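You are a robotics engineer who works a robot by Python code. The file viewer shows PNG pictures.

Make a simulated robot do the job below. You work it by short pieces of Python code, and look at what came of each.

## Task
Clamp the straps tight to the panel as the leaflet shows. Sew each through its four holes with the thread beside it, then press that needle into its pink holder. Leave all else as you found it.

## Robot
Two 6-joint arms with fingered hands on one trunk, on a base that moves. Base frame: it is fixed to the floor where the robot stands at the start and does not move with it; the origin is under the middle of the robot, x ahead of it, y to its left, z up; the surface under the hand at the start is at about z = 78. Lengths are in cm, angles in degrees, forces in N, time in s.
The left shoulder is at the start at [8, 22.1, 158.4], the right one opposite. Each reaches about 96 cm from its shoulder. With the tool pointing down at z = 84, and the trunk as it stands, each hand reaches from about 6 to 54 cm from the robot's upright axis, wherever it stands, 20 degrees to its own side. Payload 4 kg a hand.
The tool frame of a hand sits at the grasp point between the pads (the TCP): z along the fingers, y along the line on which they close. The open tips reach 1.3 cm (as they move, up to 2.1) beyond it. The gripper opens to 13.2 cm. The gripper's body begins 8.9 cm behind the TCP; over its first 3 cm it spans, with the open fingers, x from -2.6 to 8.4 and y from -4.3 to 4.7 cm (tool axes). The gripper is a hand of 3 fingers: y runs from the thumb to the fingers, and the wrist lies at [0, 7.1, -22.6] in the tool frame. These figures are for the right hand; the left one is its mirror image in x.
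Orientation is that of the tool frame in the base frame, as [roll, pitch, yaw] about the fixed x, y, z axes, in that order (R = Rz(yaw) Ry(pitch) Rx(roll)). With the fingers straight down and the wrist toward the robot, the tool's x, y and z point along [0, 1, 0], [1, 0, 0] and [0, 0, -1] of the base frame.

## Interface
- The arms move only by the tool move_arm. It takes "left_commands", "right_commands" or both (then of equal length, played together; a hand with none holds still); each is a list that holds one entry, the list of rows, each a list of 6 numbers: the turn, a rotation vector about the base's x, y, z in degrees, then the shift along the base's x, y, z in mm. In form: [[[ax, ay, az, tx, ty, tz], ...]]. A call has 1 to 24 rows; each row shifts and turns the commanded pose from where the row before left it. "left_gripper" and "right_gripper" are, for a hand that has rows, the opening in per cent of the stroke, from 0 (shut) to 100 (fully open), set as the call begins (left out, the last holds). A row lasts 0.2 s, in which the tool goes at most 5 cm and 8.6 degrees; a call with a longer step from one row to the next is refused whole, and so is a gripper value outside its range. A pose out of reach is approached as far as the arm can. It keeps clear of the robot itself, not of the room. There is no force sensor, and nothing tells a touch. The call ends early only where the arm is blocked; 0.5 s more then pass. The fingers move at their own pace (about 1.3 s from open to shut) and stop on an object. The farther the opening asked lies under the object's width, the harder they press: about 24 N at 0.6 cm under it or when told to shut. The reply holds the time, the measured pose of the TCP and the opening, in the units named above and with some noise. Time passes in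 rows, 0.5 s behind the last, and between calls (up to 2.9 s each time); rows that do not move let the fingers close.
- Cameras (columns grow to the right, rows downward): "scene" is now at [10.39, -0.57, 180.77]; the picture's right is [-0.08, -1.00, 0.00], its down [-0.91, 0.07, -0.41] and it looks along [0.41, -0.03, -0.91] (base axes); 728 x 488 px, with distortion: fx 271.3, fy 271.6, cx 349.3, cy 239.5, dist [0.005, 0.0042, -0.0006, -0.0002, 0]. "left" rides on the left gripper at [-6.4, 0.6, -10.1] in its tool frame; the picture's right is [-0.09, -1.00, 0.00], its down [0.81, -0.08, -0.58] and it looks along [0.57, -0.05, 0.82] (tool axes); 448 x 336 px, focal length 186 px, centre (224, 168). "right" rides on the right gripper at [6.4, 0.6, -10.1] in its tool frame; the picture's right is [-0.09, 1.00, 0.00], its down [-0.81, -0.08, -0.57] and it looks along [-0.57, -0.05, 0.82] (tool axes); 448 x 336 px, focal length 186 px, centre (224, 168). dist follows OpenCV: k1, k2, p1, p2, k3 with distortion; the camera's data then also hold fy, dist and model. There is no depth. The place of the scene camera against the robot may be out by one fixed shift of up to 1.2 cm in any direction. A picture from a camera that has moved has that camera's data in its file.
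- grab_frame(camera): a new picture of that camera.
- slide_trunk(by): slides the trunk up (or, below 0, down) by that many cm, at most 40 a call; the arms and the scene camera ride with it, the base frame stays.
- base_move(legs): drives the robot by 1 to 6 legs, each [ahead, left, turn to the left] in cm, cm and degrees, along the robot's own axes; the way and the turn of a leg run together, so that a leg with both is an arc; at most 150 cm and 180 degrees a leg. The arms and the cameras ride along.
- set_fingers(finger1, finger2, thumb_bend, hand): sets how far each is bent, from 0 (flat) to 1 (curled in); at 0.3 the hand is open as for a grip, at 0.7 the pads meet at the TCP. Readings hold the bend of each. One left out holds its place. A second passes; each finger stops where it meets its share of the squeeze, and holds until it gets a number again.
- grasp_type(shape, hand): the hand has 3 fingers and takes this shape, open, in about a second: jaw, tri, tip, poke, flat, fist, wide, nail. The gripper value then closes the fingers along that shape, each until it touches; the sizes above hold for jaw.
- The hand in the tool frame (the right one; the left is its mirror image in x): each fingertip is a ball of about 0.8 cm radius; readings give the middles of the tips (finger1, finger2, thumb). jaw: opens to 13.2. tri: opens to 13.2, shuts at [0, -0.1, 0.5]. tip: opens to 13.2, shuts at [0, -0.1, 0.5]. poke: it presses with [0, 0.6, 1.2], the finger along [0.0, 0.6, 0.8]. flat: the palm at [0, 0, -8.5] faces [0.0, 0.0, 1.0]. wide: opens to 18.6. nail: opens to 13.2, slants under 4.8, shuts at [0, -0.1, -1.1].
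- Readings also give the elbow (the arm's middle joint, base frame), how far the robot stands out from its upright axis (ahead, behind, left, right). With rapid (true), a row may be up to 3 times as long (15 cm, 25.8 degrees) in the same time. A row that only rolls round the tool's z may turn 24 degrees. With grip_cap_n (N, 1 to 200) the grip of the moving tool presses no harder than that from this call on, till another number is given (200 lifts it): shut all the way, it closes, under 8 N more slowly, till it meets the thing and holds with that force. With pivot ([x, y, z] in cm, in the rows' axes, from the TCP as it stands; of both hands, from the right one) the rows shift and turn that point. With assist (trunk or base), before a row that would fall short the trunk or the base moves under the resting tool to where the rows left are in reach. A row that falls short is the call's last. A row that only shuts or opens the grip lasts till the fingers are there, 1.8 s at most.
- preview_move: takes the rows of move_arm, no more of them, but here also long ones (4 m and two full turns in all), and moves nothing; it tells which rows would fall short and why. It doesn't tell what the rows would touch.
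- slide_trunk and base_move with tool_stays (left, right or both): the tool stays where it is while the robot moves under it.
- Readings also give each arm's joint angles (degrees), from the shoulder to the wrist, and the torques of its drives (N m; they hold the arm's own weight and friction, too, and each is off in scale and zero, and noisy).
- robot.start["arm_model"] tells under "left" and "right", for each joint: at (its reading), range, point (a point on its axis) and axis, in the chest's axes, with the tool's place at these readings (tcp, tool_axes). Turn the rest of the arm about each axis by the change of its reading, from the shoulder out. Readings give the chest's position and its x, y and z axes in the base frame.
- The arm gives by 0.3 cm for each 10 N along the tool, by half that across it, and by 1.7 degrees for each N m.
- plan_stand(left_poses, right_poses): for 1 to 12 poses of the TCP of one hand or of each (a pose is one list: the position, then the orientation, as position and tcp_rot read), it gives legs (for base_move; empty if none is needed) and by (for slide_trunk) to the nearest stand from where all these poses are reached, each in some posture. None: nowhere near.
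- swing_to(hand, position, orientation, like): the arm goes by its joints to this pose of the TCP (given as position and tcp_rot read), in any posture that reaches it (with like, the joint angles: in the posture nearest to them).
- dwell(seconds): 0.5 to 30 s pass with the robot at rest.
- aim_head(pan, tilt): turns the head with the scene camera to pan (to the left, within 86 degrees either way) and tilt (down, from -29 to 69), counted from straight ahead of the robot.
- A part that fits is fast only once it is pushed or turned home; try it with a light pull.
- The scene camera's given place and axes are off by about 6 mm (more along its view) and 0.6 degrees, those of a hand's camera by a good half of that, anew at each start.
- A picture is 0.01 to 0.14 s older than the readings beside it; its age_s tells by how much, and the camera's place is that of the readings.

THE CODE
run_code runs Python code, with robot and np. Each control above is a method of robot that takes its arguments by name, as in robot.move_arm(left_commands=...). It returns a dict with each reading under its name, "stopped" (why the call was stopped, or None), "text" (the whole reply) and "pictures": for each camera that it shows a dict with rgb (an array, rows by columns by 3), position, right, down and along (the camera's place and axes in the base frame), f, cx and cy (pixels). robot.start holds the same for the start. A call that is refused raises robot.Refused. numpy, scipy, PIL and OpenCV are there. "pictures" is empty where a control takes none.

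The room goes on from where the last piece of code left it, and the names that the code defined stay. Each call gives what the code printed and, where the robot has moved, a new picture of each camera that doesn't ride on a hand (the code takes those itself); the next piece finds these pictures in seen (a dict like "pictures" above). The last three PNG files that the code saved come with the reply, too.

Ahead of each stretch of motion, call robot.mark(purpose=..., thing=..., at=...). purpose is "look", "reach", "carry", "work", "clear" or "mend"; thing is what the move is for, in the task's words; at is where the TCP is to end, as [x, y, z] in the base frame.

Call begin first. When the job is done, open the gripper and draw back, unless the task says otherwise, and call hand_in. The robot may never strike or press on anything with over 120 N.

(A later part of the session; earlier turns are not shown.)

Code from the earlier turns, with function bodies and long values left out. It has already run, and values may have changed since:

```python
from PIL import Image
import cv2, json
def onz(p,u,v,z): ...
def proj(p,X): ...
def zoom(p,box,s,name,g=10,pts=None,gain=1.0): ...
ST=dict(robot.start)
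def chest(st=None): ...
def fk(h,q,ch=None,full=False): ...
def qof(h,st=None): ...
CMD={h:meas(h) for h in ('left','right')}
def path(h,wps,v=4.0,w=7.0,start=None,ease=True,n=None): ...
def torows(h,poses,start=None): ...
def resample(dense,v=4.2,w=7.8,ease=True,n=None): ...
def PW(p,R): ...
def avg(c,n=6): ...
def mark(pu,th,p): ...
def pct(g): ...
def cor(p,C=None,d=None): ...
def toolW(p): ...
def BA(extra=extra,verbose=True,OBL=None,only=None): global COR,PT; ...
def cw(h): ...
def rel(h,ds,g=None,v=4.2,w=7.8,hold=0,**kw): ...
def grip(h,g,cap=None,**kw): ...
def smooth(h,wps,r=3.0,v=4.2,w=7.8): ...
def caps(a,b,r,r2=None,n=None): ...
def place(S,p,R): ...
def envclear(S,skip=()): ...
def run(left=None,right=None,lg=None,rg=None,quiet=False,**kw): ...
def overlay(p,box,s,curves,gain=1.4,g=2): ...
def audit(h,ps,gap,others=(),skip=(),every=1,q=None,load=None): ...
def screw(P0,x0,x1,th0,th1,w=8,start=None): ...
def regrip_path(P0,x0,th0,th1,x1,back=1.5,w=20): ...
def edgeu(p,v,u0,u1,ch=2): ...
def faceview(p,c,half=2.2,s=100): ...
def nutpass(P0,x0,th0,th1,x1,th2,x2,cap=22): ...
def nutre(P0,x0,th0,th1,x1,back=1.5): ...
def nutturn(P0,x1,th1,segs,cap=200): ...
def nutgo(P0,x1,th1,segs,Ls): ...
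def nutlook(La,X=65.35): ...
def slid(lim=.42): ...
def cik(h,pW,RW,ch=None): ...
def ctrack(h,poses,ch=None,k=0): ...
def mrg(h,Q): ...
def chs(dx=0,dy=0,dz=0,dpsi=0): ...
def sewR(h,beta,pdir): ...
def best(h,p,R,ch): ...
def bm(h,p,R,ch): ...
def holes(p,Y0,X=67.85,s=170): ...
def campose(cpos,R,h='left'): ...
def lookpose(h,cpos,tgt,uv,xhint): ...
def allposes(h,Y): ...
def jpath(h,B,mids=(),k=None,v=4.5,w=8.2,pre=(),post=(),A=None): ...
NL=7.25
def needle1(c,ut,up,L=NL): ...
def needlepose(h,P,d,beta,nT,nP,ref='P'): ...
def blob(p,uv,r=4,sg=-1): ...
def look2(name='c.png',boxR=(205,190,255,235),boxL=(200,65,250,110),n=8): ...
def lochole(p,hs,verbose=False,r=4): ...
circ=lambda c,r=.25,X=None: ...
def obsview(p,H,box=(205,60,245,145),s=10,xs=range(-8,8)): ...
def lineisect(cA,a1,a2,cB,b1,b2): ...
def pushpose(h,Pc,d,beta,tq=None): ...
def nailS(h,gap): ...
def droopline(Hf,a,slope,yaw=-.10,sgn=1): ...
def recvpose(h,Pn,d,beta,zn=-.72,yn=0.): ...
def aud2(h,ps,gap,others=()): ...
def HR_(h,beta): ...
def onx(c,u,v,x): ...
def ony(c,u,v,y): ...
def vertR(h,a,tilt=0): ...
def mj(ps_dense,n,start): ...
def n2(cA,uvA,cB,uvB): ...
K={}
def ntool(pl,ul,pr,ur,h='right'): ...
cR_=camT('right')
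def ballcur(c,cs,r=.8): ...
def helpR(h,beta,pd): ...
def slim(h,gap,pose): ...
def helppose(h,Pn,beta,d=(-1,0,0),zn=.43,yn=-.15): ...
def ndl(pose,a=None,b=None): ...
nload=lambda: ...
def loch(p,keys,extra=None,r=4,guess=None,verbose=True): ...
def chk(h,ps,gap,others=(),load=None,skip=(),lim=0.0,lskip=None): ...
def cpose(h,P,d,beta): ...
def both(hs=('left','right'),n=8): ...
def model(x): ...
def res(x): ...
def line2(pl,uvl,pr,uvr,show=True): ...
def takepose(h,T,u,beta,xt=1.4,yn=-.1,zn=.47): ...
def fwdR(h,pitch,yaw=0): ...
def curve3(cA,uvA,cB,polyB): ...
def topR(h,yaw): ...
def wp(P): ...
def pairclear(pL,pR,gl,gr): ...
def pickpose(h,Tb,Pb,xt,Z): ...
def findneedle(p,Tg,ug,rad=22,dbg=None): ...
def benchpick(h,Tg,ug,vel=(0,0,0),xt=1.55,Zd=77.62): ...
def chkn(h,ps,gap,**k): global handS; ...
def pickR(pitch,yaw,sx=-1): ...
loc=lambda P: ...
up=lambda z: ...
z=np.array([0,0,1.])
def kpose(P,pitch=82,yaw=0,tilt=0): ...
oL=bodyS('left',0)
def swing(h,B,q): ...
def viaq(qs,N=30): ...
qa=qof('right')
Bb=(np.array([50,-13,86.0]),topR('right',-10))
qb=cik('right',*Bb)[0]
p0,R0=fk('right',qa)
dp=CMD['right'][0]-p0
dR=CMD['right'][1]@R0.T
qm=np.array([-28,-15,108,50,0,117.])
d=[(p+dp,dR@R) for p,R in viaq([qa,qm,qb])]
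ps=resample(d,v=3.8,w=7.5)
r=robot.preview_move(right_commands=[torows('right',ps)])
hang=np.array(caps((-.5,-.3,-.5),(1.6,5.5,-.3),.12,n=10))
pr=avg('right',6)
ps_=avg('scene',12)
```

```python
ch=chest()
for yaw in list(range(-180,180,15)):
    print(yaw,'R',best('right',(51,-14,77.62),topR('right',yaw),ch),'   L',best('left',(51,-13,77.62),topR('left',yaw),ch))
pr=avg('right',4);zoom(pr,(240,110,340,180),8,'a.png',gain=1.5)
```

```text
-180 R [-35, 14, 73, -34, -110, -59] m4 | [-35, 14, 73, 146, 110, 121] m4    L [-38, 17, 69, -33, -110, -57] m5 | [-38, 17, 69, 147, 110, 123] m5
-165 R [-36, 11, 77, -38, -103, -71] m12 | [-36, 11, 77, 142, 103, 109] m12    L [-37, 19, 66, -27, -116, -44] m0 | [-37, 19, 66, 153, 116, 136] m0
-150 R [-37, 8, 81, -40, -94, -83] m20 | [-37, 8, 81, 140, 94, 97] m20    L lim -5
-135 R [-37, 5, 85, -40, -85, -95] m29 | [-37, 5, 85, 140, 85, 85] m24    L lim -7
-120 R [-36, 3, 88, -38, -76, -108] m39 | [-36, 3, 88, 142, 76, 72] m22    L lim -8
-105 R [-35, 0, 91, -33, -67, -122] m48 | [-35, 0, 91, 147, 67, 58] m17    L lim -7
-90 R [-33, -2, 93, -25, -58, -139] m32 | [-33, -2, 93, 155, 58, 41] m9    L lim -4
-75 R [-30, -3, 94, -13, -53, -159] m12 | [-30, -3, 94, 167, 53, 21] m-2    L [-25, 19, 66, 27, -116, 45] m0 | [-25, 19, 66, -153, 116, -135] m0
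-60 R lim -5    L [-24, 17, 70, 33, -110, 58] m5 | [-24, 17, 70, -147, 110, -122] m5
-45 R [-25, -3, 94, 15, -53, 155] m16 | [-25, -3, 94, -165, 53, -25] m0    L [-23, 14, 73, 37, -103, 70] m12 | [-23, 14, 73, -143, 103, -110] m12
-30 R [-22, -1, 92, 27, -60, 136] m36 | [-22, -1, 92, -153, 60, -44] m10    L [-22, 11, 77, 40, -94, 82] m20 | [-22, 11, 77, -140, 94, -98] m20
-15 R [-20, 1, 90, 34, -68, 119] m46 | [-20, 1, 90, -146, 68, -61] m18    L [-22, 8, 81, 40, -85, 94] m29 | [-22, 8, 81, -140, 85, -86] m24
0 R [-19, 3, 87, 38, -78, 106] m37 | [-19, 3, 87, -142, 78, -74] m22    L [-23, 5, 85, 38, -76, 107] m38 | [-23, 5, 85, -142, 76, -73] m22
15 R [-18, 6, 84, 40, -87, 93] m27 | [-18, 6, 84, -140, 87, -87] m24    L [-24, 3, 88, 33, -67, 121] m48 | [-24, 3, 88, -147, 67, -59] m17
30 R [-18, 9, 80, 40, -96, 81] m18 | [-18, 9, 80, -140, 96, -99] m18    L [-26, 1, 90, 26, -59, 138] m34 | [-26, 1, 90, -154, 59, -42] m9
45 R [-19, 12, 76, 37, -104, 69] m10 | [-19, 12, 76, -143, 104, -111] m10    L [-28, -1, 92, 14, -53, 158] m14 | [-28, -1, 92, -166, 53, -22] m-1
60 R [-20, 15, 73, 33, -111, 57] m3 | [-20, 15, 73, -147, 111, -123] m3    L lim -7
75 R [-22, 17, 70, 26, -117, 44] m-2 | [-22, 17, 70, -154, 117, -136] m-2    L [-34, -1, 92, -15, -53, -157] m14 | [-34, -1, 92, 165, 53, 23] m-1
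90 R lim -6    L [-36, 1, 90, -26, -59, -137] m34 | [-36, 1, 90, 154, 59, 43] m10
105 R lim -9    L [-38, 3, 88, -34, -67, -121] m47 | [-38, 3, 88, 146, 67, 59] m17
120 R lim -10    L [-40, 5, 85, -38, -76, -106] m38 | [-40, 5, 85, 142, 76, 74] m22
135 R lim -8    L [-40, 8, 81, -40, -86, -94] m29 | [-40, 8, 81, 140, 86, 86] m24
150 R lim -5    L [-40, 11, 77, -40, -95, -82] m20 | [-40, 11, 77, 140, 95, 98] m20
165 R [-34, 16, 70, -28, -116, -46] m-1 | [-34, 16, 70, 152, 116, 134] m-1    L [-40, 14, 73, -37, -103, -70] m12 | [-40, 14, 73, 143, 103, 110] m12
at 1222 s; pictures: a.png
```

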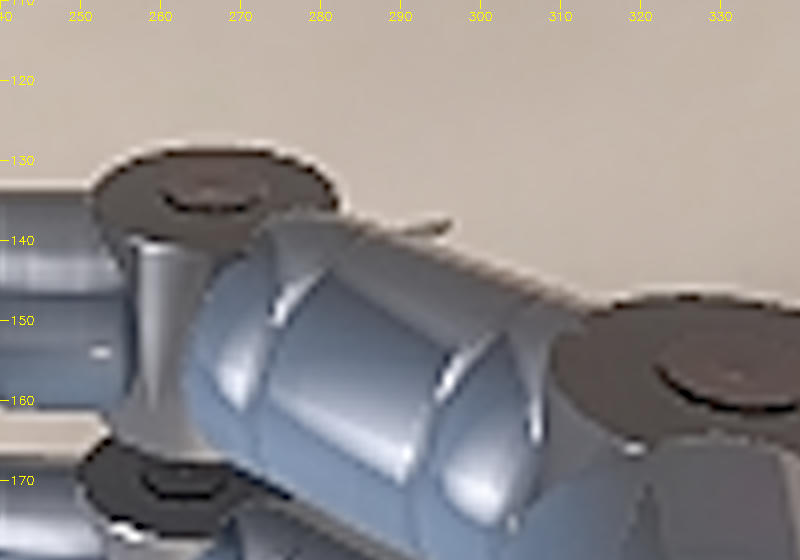

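```python
Rl=topR('right',-47)
pR=smooth('right',[((51.3,-13.8,81.5),Rl),((52.5,-13.9,79.3),Rl),((53.6,-14,78.05),Rl)],r=1,v=1.6,w=7.5)
assert chkn('right',pR,0)
run(right=pR)
r=grip('right',2.5)
Rm=topR('right',-20)
pR=smooth('right',[((53.5,-14.1,79.5),Rl),((53,-14.5,82),Rm)],r=1,v=1.6,w=7.5)
run(right=pR)
pr=avg('right',4);K['n5']=pr;pr['d']=np.zeros(6)
Image.fromarray(np.asarray(pr['rgb']).astype(np.uint8)).resize((1344,1008),Image.BICUBIC).save('a.png')
```

```text
right 9 rows env (np.float64(0.38), 'table', array([ 53.6, -14. ,  78. ])) other 9.0 load (9, '') margin 13 err 0.01
t 1226.7
right W [ 53.43 -14.09  78.  ] err [-0.17 -0.09 -0.05] rot err [-0.14  0.09  0.1 ] gap 0.0 q [-23.8  -0.1  92.2  14.1 -54.4 157.2]
t 1227.7 gap 2.39 [[1.23, 1.94, -1.05], [-1.16, 2.02, -1.0], [0.0, -2.14, -1.15]] [0.68, 0.68, 0.48]
t 1229.3
right W [ 52.89 -14.72  82.  ] err [-0.11 -0.22  0.  ] rot err [-0.19 -0.4  -0.01] gap 2.4 q [-19.5   1.1  97.3  30.5 -72.1 127.5]
at 1229 s; pictures: scene, a.png
```

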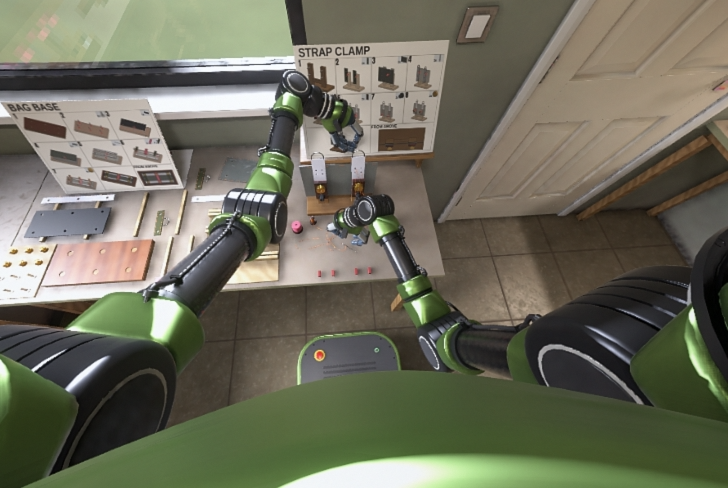

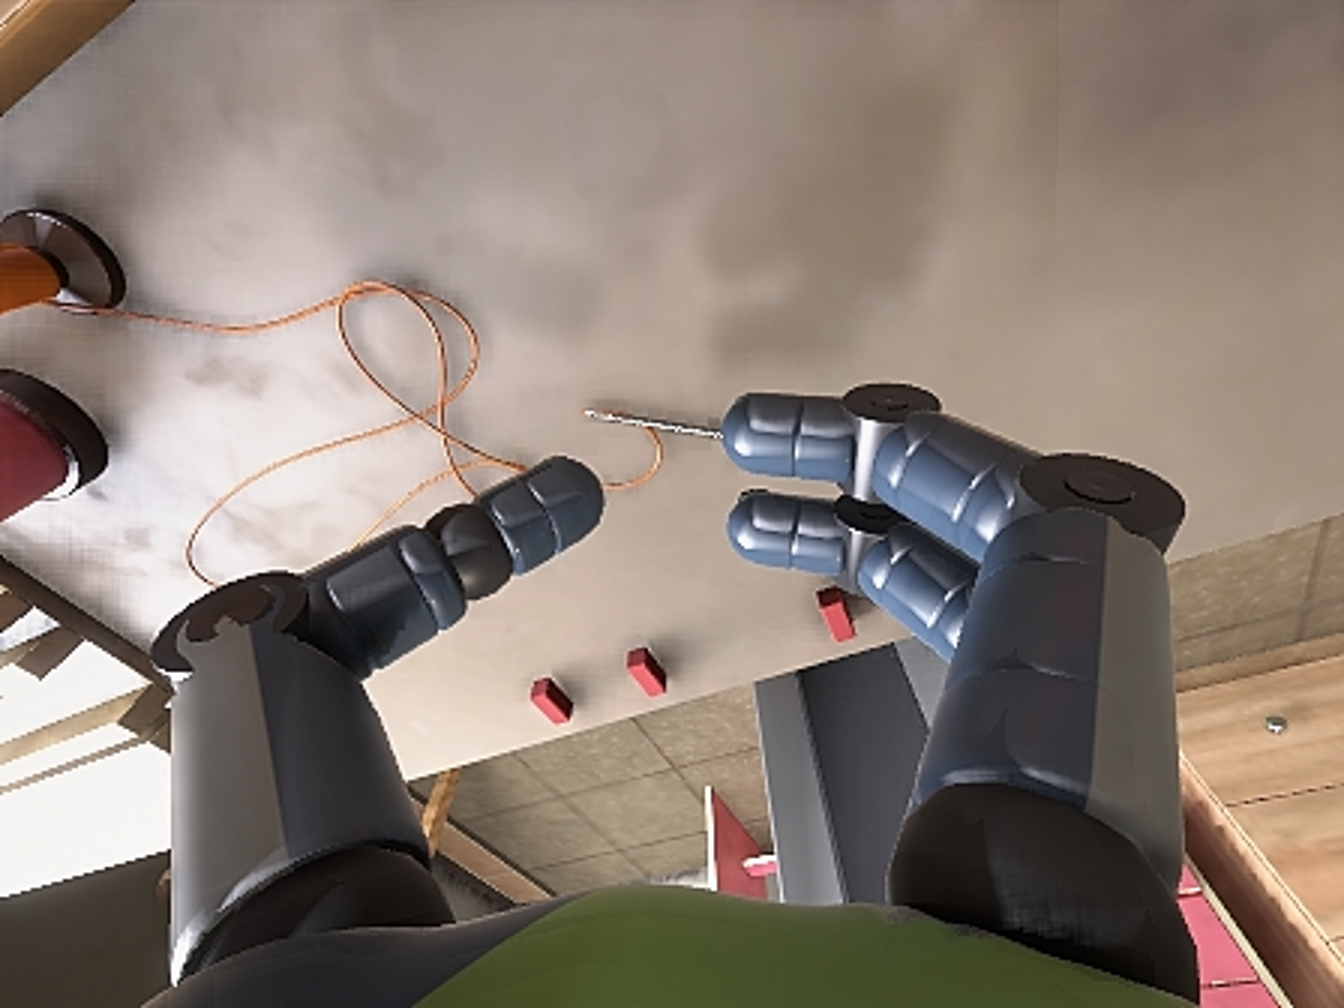

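```python
pr=avg('right',12);pr['d']=np.zeros(6);c=cor(pr)
zoom(pr,(160,120,250,180),15,'a.png',gain=1.2)
T_=onz(c,195.3,137.4,78.11);S_=onz(c,240,145,78.11);ul=(T_-S_)/np.linalg.norm(T_-S_);print(T_,S_,np.degrees(np.arctan2(ul[1],ul[0])))
print(np.linalg.norm(onz(c,216,141,78.1)-T_))
```

```text
[ 53.28 -12.33  78.11] [ 50.96 -15.53  78.11] 54.00663658536958
1.8072730505427599
at 1232 s; pictures: a.png
```

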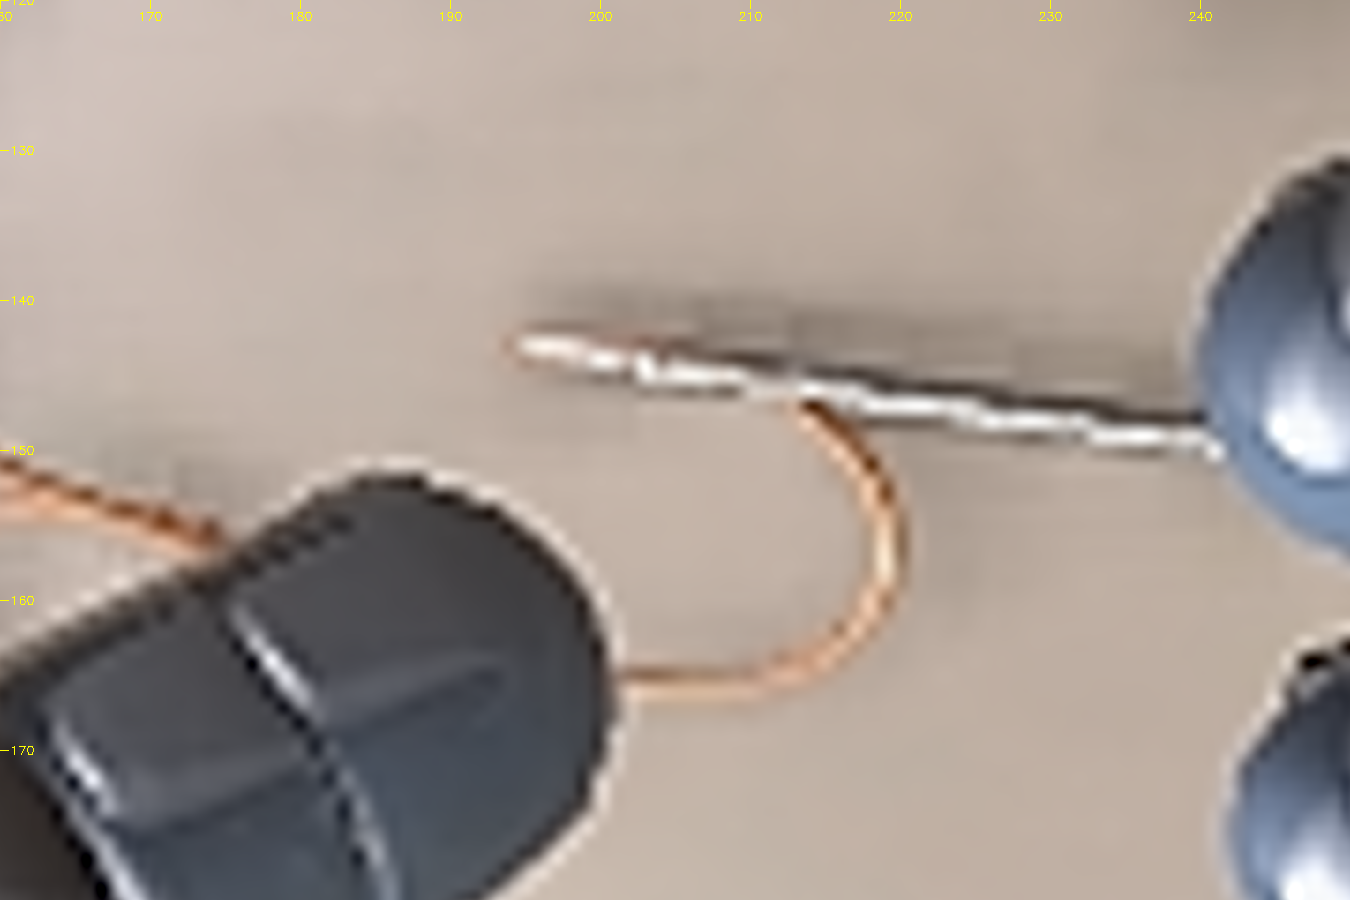

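```python
pr=avg('right',4);pr['d']=np.zeros(6);c=cor(pr)
zoom(pr,(140,110,260,200),11,'a.png',gain=1.2)
```

```text
at 1235 s; pictures: a.png
```

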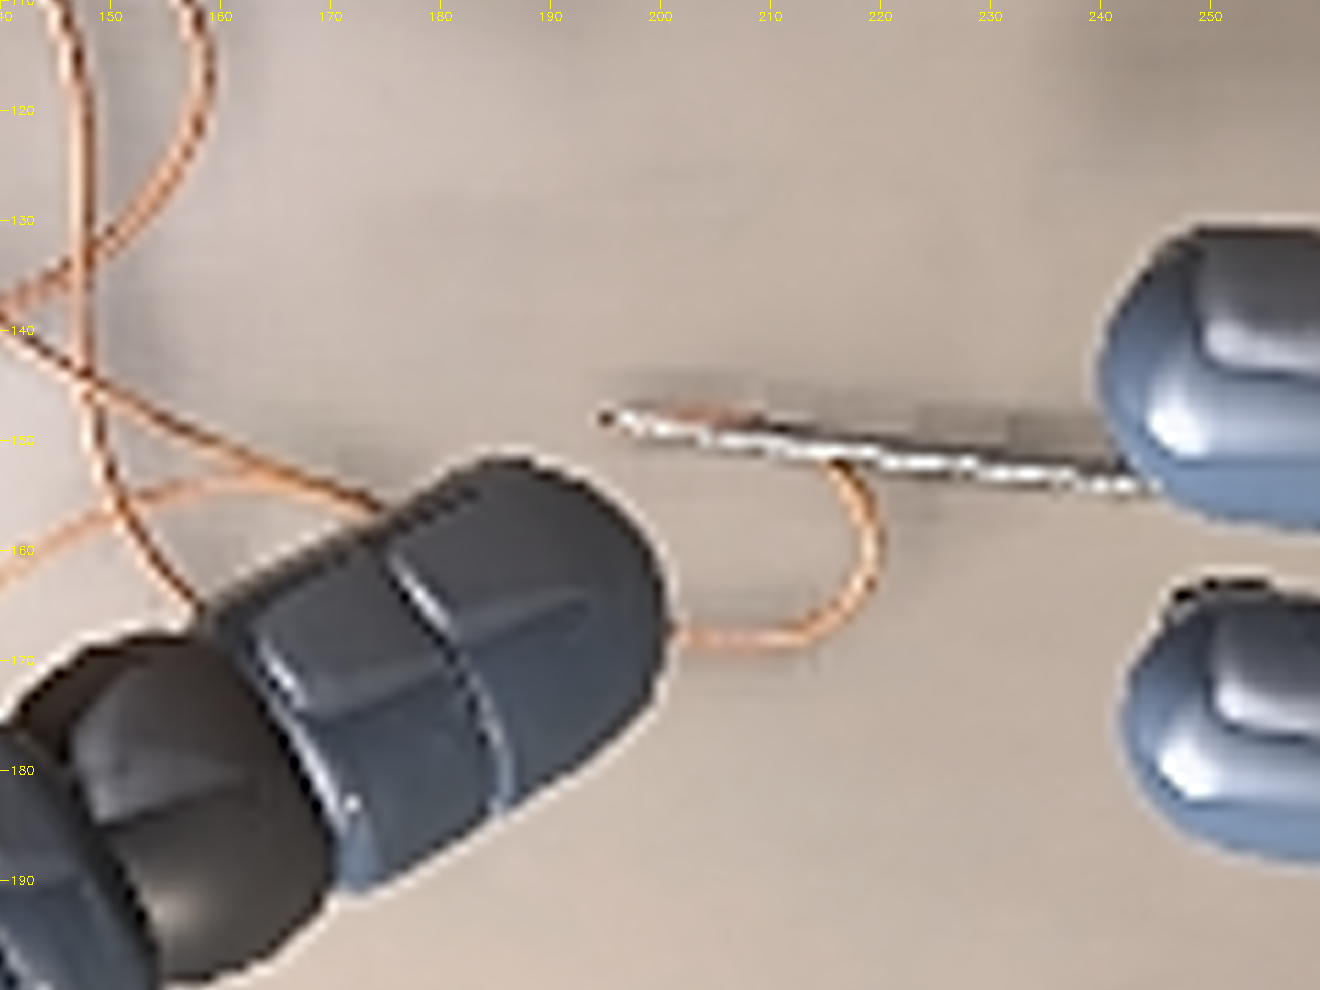

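```python
def findline(p,Tg,ug,offs=1.6,angs=10,s0=2.6,s1=6.6,dbg=None):
    """the needle on the bench as the best line near a guess (the place along it is kept)"""
    p['d']=np.zeros(6);c=cor(p);G=np.asarray(p['rgb'],np.float32).mean(2);Cn=np.abs(G-cv2.medianBlur(G.astype(np.uint8),11)).astype(np.float32)
    I=np.asarray(p['rgb'],np.float32);Cn[(I[...,2]-I[...,0])>12]=0
    a0=np.arctan2(ug[1],ug[0]);bst=(0,);sm=(s0+s1)/2;M=Tg-sm*np.array([np.cos(a0),np.sin(a0),0])
    for a in a0+np.radians(np.arange(-angs,angs+.1,.5)):
        u=np.array([np.cos(a),np.sin(a),0]);nn=np.array([-u[1],u[0],0])
        for off in np.arange(-offs,offs+.01,.04):
            q=proj(c,M+off*nn-np.outer(np.linspace(s0-sm,s1-sm,40),u)).astype(np.float32);s=np.minimum(cv2.remap(Cn,q[:,:1].copy(),q[:,1:].copy(),cv2.INTER_LINEAR),45).mean()
            if s>bst[0]:bst=(s,u,M+off*nn+sm*u)
    s,u,T=bst
    if dbg: Image.fromarray(overlay(p,(170,100,280,230),7,[(proj(c,T-np.outer(np.linspace(0,NL,12),u)),(255,0,0))],gain=1.3,g=10)).save(dbg)
    return T,u,s
T_=onz(c,194.6,148,78.11);S_=onz(c,243,154,78.11);ul=(T_-S_)/np.linalg.norm(T_-S_);print(T_,np.degrees(np.arctan2(ul[1],ul[0])))
nrm=np.array([-ul[1],ul[0],0]);vel=0.17*nrm;print(vel)
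Tp=T_+vel*7
G=pickpose('right',Tp,Tp-NL*ul,4.4,80.0);print(G[0],best('right',*G,chest()))
pR=smooth('right',[((51.5,-14.6,82),topR('right',20)),G],r=1.5,v=1.5,w=7.8)
print(chkn('right',pR,2.4))
```

```text
[ 52.41 -11.74  78.11] 56.63309065736193
[-0.14  0.09  0.  ]
[ 49.12 -14.85  80.  ] [-20, 10, 82, 35, -114, 63] m0 | [-20, 10, 82, -145, 114, -117] m0
right 11 rows env (np.float64(2.33), 'table', array([ 49.1, -14.8,  80. ])) other 9.0 load (9, '') margin 1 err 0.00
False
at 1235 s; pictures: none, as the robot has not moved
```

```python
R45=topR('right',44)
mid=lambda T,u,s:T-s*u
M=mid(T_+vel*7,ul,4.3);G=(np.r_[(M-R45@[0,-.15,0])[:2],79.2],R45)
pR=smooth('right',[((51.3,-14.6,81.5),topR('right',15)),G],r=1.5,v=1.5,w=7.8)
assert chkn('right',pR,2.4)
mark('reach','left needle, as a pick for the caught loop',np.r_[G[0][:2],77.6])
run(right=pR,rg=pct(2.4))
p=avg('right',2);T_,ul,s=findline(p,T_+vel*6,ul,dbg='a.png');print(T_,ul,s,np.degrees(np.arctan2(ul[1],ul[0])))
t,R=toolW(p);CMD['right']=PW(np.r_[t[:2],cw('right')[0][2]],cw('right')[1])
M=mid(T_+vel*1.8,ul,4.3);G0=np.r_[(M-R45@[0,-.15,0])[:2],77.62];print(G0-cw('right')[0])
assert s>18 and np.linalg.norm((G0-cw('right')[0])[:2])<1.5
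run(right=path('right',[PW(np.r_[G0[:2],78.1],R45)],n=2)+[PW(G0,R45)],quiet=True)
p0=avg('right',1);grip('right',0,cap=5);p1=avg('right',2)
Image.fromarray(np.hstack([zoom(p,(170,70,260,215),6,None,10,gain=1.3) for p in (p0,p1)])).save('b.png')
```

```text
right 10 rows env (np.float64(1.53), 'table', array([ 49.2, -14.8,  79.2])) other 9.0 load (9, '') margin 8 err 0.00
t 1237.8
right W [ 49.08 -14.86  79.11] err [-0.07 -0.07 -0.09] rot err [ 0.4  -0.1   0.08] gap 2.4 q [ -19.1    7.1   85.5   38.2 -106.8   72.5]
[ 51.93 -11.42  78.11] [0.54 0.84 0.  ] 28.816753 57.13309065736193
[ 0.36 -0.12 -1.58]
t 1241.5 gap 0.02 [[1.22, 0.5, -1.07], [-1.23, 0.47, -1.13], [-0.04, -0.63, -1.37]] [0.76, 0.76, 0.6]
at 1242 s; pictures: scene, a.png, b.png
```

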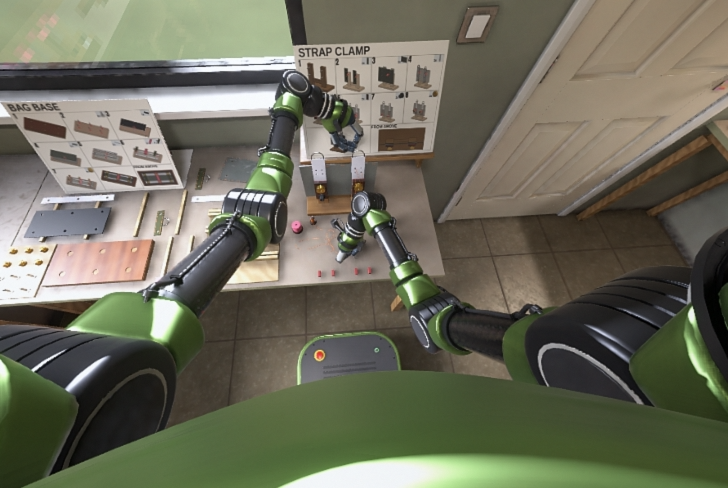

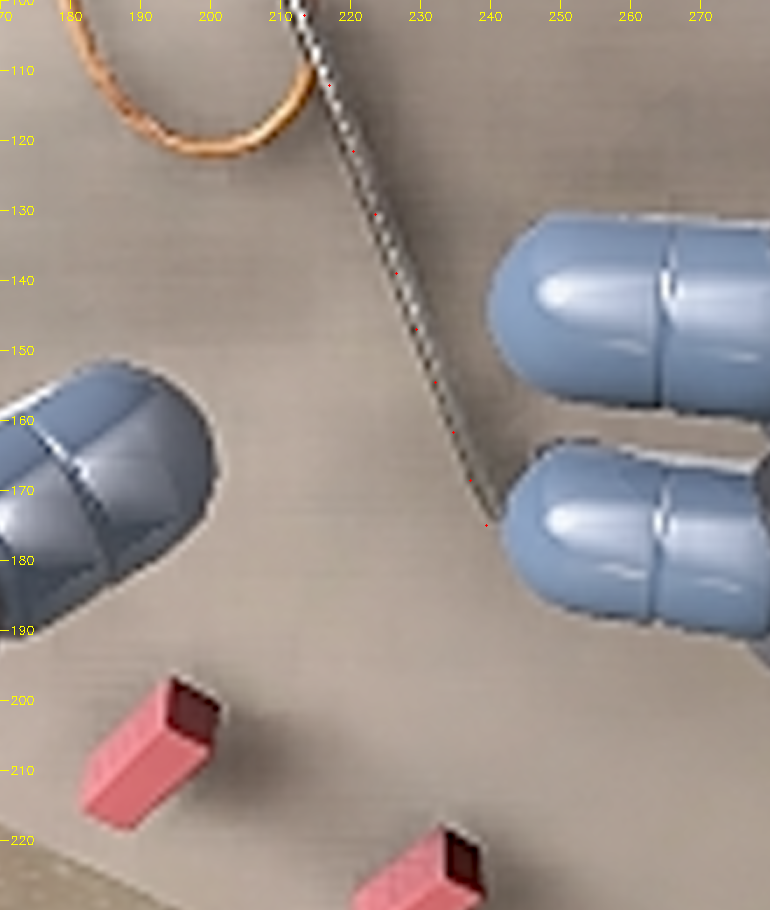

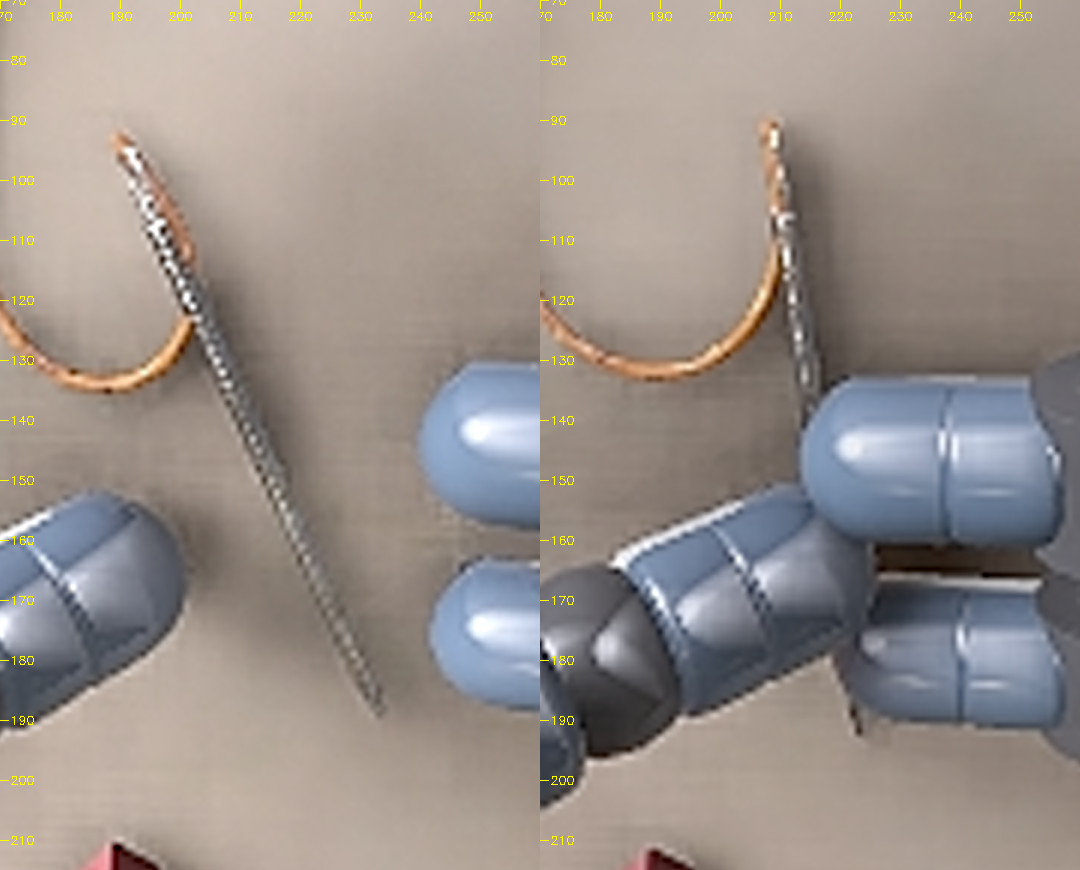

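```python
xt0=onz(cR_,208.3,90,-.42);print(xt0)
R10=topR('right',8);G1=np.array([50.3,-20,77.62])
pR=smooth('right',[(G0+[0,0,.7],R45),(G1+[0,0,.8],R10),(G1,R10)],r=.5,v=1.5,w=6)
assert chkn('right',pR,0,lim=-.1)
mark('mend','left needle, to regrip at its tail',G1)
run(right=pR,quiet=True)
p0=avg('right',2)
zoom(p0,(150,50,260,215),6,'a.png',10,gain=1.3)
```

```text
[ 4.18 -0.25 -0.42]
right 8 rows env (np.float64(-0.05), 'table', array([ 50.3, -20. ,  77.6])) other 9.0 load (9, '') margin 10 err 0.01
at 1244 s; pictures: scene, a.png
```

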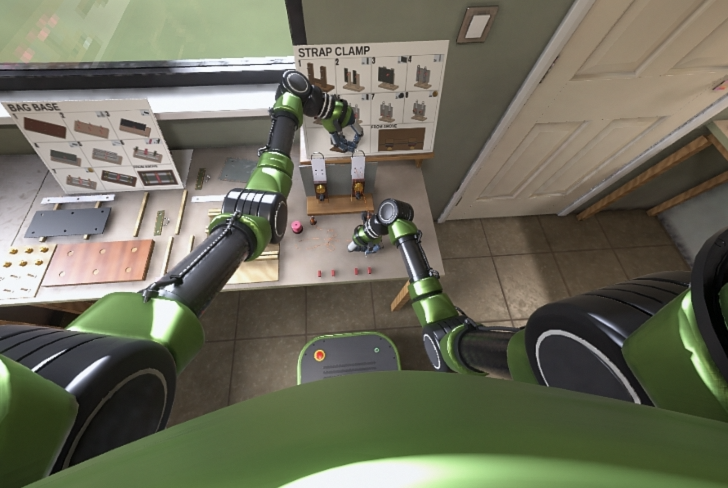

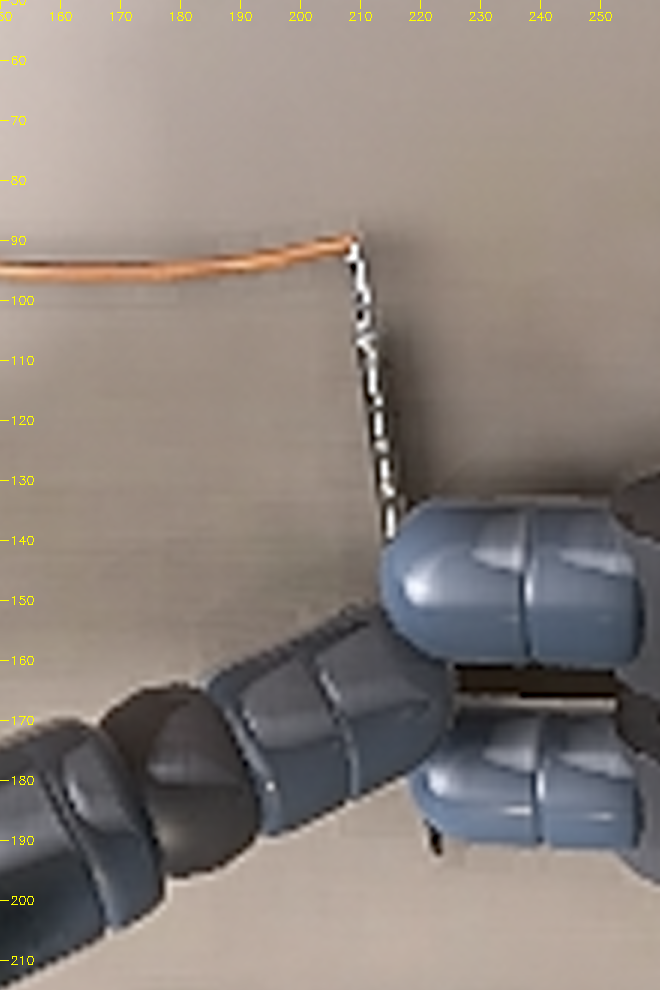

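```python
ex=R10[:,0];G2=G1+2.3*ex
mark('reach','left needle, as a pick for the caught loop',G2)
run(right=[PW(G1,R10)]*2+[PW(G1+.35*z,R10),PW(G1+1.15*ex+.45*z,R10),PW(G2+.4*z,R10),PW(G2,R10),PW(G2,R10)],rg=pct(1.8),quiet=True)
p0=avg('right',1)
grip('right',0,cap=5);p1=avg('right',2)
rel('right',[[0,0,2.4]],v=.8);p2=avg('right',8);K['n6']=p2
Image.fromarray(np.hstack([zoom(p,(190,110,260,225),7,None,10,gain=1.3) for p in (p0,p1,p2)])).save('a.png')
```

```text
t 1247.6 gap 0.01 [[1.13, 0.48, -1.16], [-1.2, 0.49, -1.13], [-0.03, -0.65, -1.3]] [0.76, 0.76, 0.6]
t 1248.9
right W [ 52.6  -19.84  80.01] err [ 0.02 -0.16 -0.01] rot err [ 0.13 -0.17  0.19] gap 0.01 q [-10.3   3.5  91.3  40.  -91.3  95.1]
at 1249 s; pictures: scene, a.png
```

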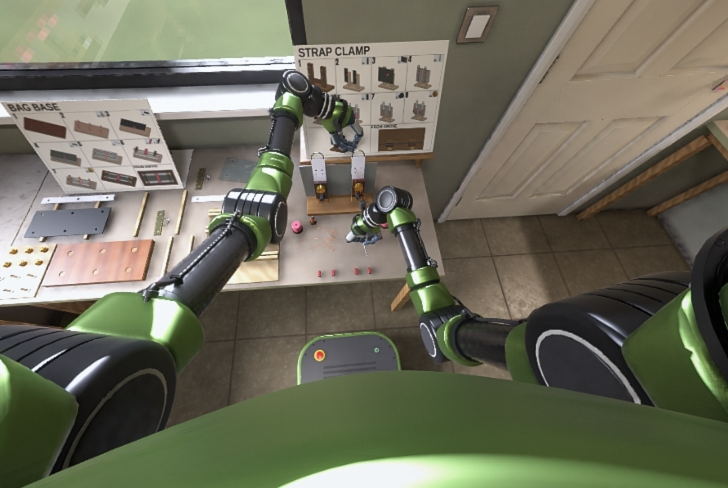

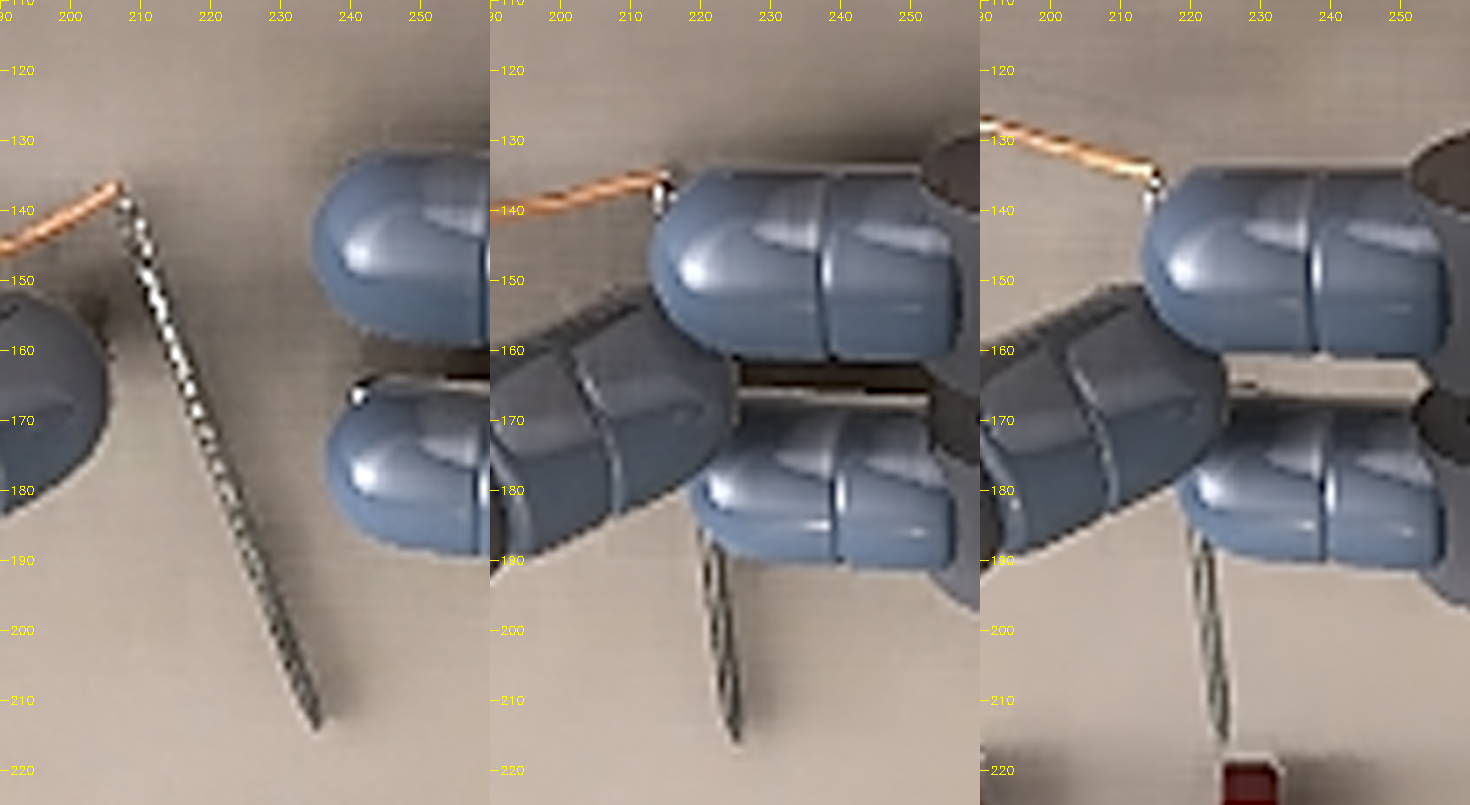

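```python
kT,kP=needle1(cR_,(215.3,134.3),(225.1,216.3));print(kT,kP)
kT,kP=onz(cR_,215.3,134.3,-.5),onz(cR_,225.1,216.3,-.5);print(kT,kP,np.linalg.norm(kT-kP))
kload=np.array(caps(kT,kP,.12,n=14))
Kp=kpose((65.9,-16.6,95.3));Kin=kpose((67.5,-16.7,95.0));Kend=kpose((67.5,-18.6,95.0))
ch=chest()
for B in (Kp,Kin,Kend): print(B[0],best('right',*B,ch),envclear(place(nailS('right',0),*B)),envclear(place(kload,*B)))
pR=jpath('right',Kp,mids=[(.2,(53.5,-19,85)),(.6,(58,-14,93)),(.85,(63,-11.3,95.8))],k=0)
print(chkn('right',pR,0,others=[oL],load=kload));audit('right',pR,0,others=[oL],every=3)
```

```text
[ 1.76 -0.16 -0.66] [-5.49 -0.24 -0.66]
[ 1.69 -0.18 -0.5 ] [-5.67 -0.26 -0.5 ] 7.36255847284019
[ 66.42 -10.93  95.43] [-36, 2, 97, -26, -66, 40] m48 | [-36, 2, 97, 154, 66, -140] m10 (np.float64(1.6449153894001856), 'stackL') (np.float64(1.1924404748406596), 'stackR')
[ 68.02 -11.03  95.13] [-35, 4, 94, -26, -65, 39] m50 | [-35, 4, 94, 154, 65, -141] m9 (np.float64(0.37030421459394636), 'panelJ') (np.float64(0.23000000000000143), 'strapR')
[ 68.02 -12.93  95.13] [-32, 3, 96, -24, -64, 37] m50 | [-32, 3, 96, 156, 64, -143] m8 (np.float64(0.37030421459394636), 'panelJ') (np.float64(0.23000000000000143), 'strapR')
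right 15 rows env (np.float64(1.64), 'stackL', array([ 66.4, -10.9,  95.4])) other 4.6 load (np.float64(1.19), 'stackR', array([ 66.4, -10.9,  95.4])) margin 22 err 0.00
True
[ 52.7 -19.6  81. ] [-12.   4.  93.  37. -91.  95.]  env 1.7 table [15.3] 
[ 54.  -18.5  86.5] [-22.   0. 106.  21. -93.  89.]  env 7.0 table [14.2] 
[ 56.2 -15.7  90.9] [-32.   0. 110.   5. -91.  79.]  env 6.9 nutR [8.3] 
[ 59.7 -12.8  94.4] [-38.   2. 108. -10. -87.  65.]  env 5.3 nutR [4.9] 
[ 64.1 -11.1  95.8] [-38.   2. 102. -21. -75.  48.]  env 2.4 strapL [6.0] 
[ 66.4 -10.9  95.4] [-36.   2.  97. -26. -66.  40.]  env 0.3 panelJ [7.6]
at 1249 s; pictures: none, as the robot has not moved
```

```python
kT=np.array([1.72,-.17,-.55]);kP=np.array([-5.56,-.25,-.55]);kload=np.array(caps(kT,kP,.12,n=14))
Kp=kpose((66.1,-16.6,95.3))
pR=jpath('right',Kp,mids=[(.2,(53.5,-19,85)),(.6,(58,-14,93)),(.85,(63,-11.3,95.8))],k=0)
assert chkn('right',pR,0,others=[oL],load=kload)
mark('mend','right thread loop caught under the cap',Kp[0])
run(right=pR)
pr=avg('right',10);K['n7']=pr;pr['d']=np.zeros(6);ps_=avg('scene',16);ps_['d']=np.zeros(6)
zoom(pr,(150,110,310,270),6.5,'a.png',gain=1.5)
zoom(ps_,(310,150,380,215),15,'b.png',gain=1.3)
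print({k:proj(cor(pr),PT[k]).round(1) for k in ['sRa','sRb','sRc','sRd','RuT','RlT','sLb','sLd']},proj(cR_,np.array([kT,kP])))
```

```text
right 15 rows env (np.float64(1.54), 'stackL', array([ 66.7, -11. ,  95.4])) other 4.6 load (np.float64(1.06), 'stackR', array([ 66.7, -11. ,  95.4])) margin 22 err 0.00
t 1252.5
right W [ 66.66 -11.06  95.43] err [-0.01 -0.02  0.02] rot err [-0.12  0.37  0.31] gap 0.01 q [-35.9   2.   98.2 -25.9 -66.9  39.1]
{'sRa': array([271.5, 210.4]), 'sRb': array([270.6, 223.4]), 'sRc': array([251.1, 209.4]), 'sRd': array([251.3, 222.2]), 'RuT': array([193.3, 236.2]), 'RlT': array([141.5, 231.3]), 'sLb': array([284.1,  92.4]), 'sLd': array([252.6,  93.7])} [[215.38 134.21]
 [225.07 215.88]]
at 1253 s; pictures: scene, a.png, b.png
```

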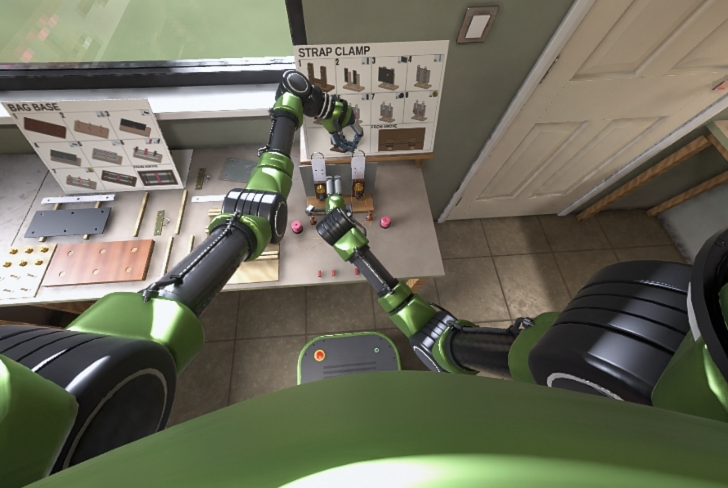

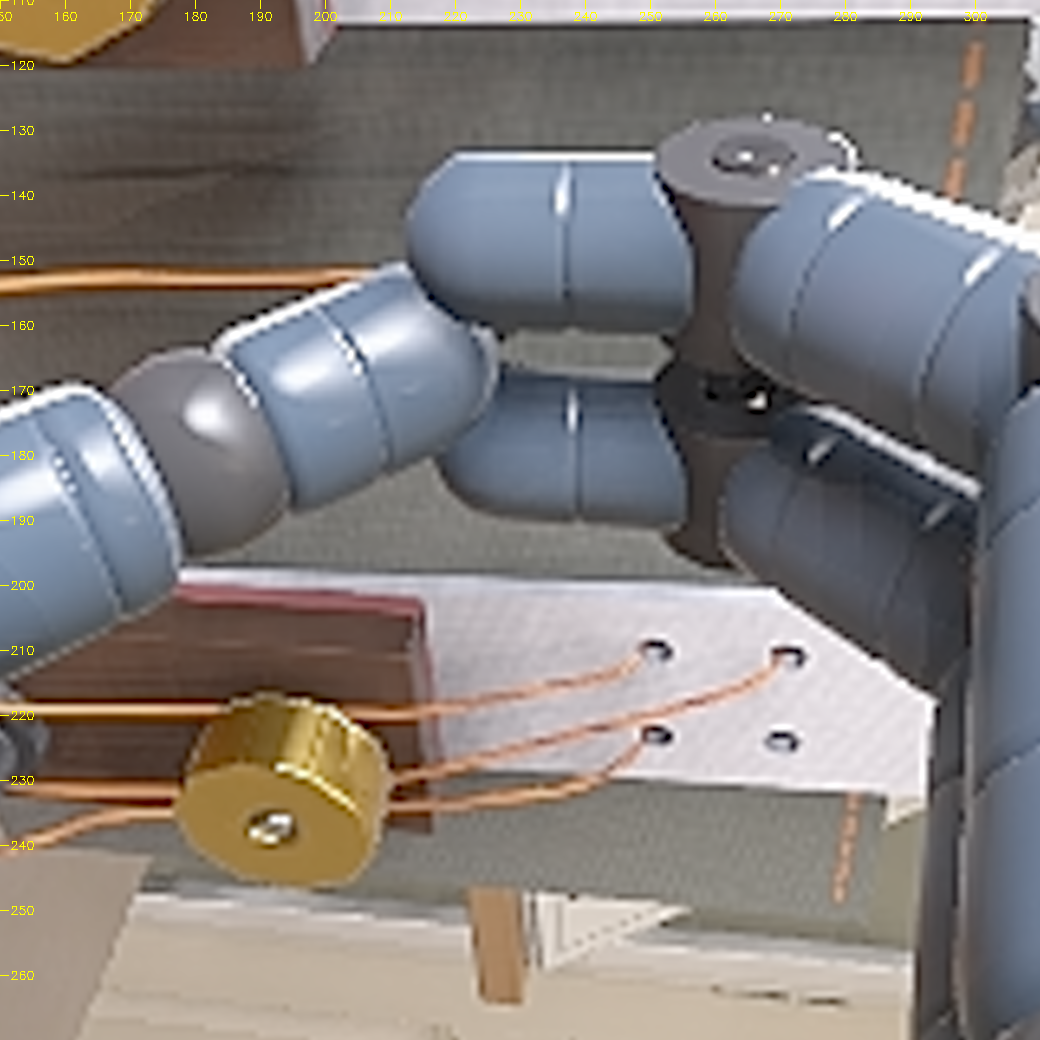

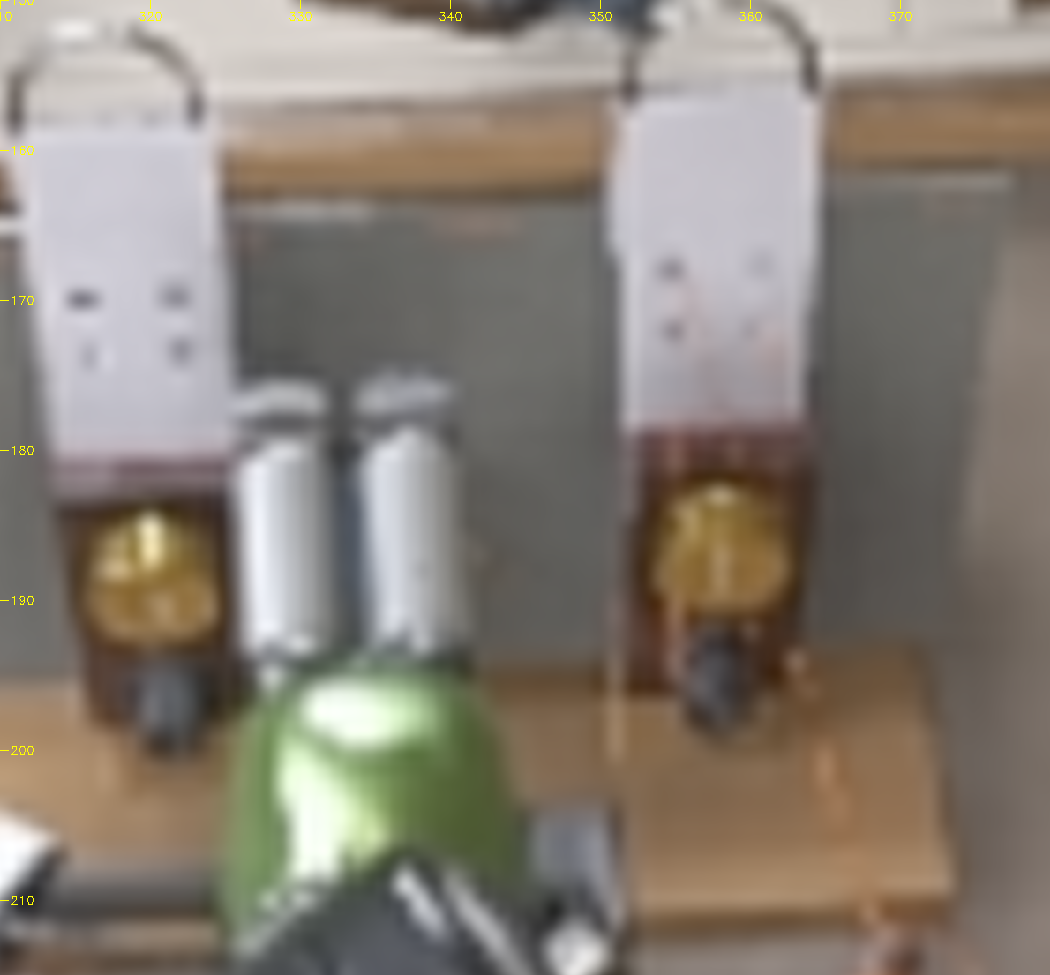

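```python
pr=avg('right',10)
Image.fromarray(np.asarray(pr['rgb']).astype(np.uint8)).resize((1344,1008),Image.BICUBIC).save('a.png')
ps_=avg('scene',24);ps_['d']=np.zeros(6)
zoom(ps_,(290,165,390,285),9,'b.png',gain=1.3)
print(ST['right_fingertips'])
```

```text
[[1.19, 0.42, -1.11], [-1.24, 0.43, -1.07], [-0.03, -0.65, -1.3]]
at 1258 s; pictures: a.png, b.png
```

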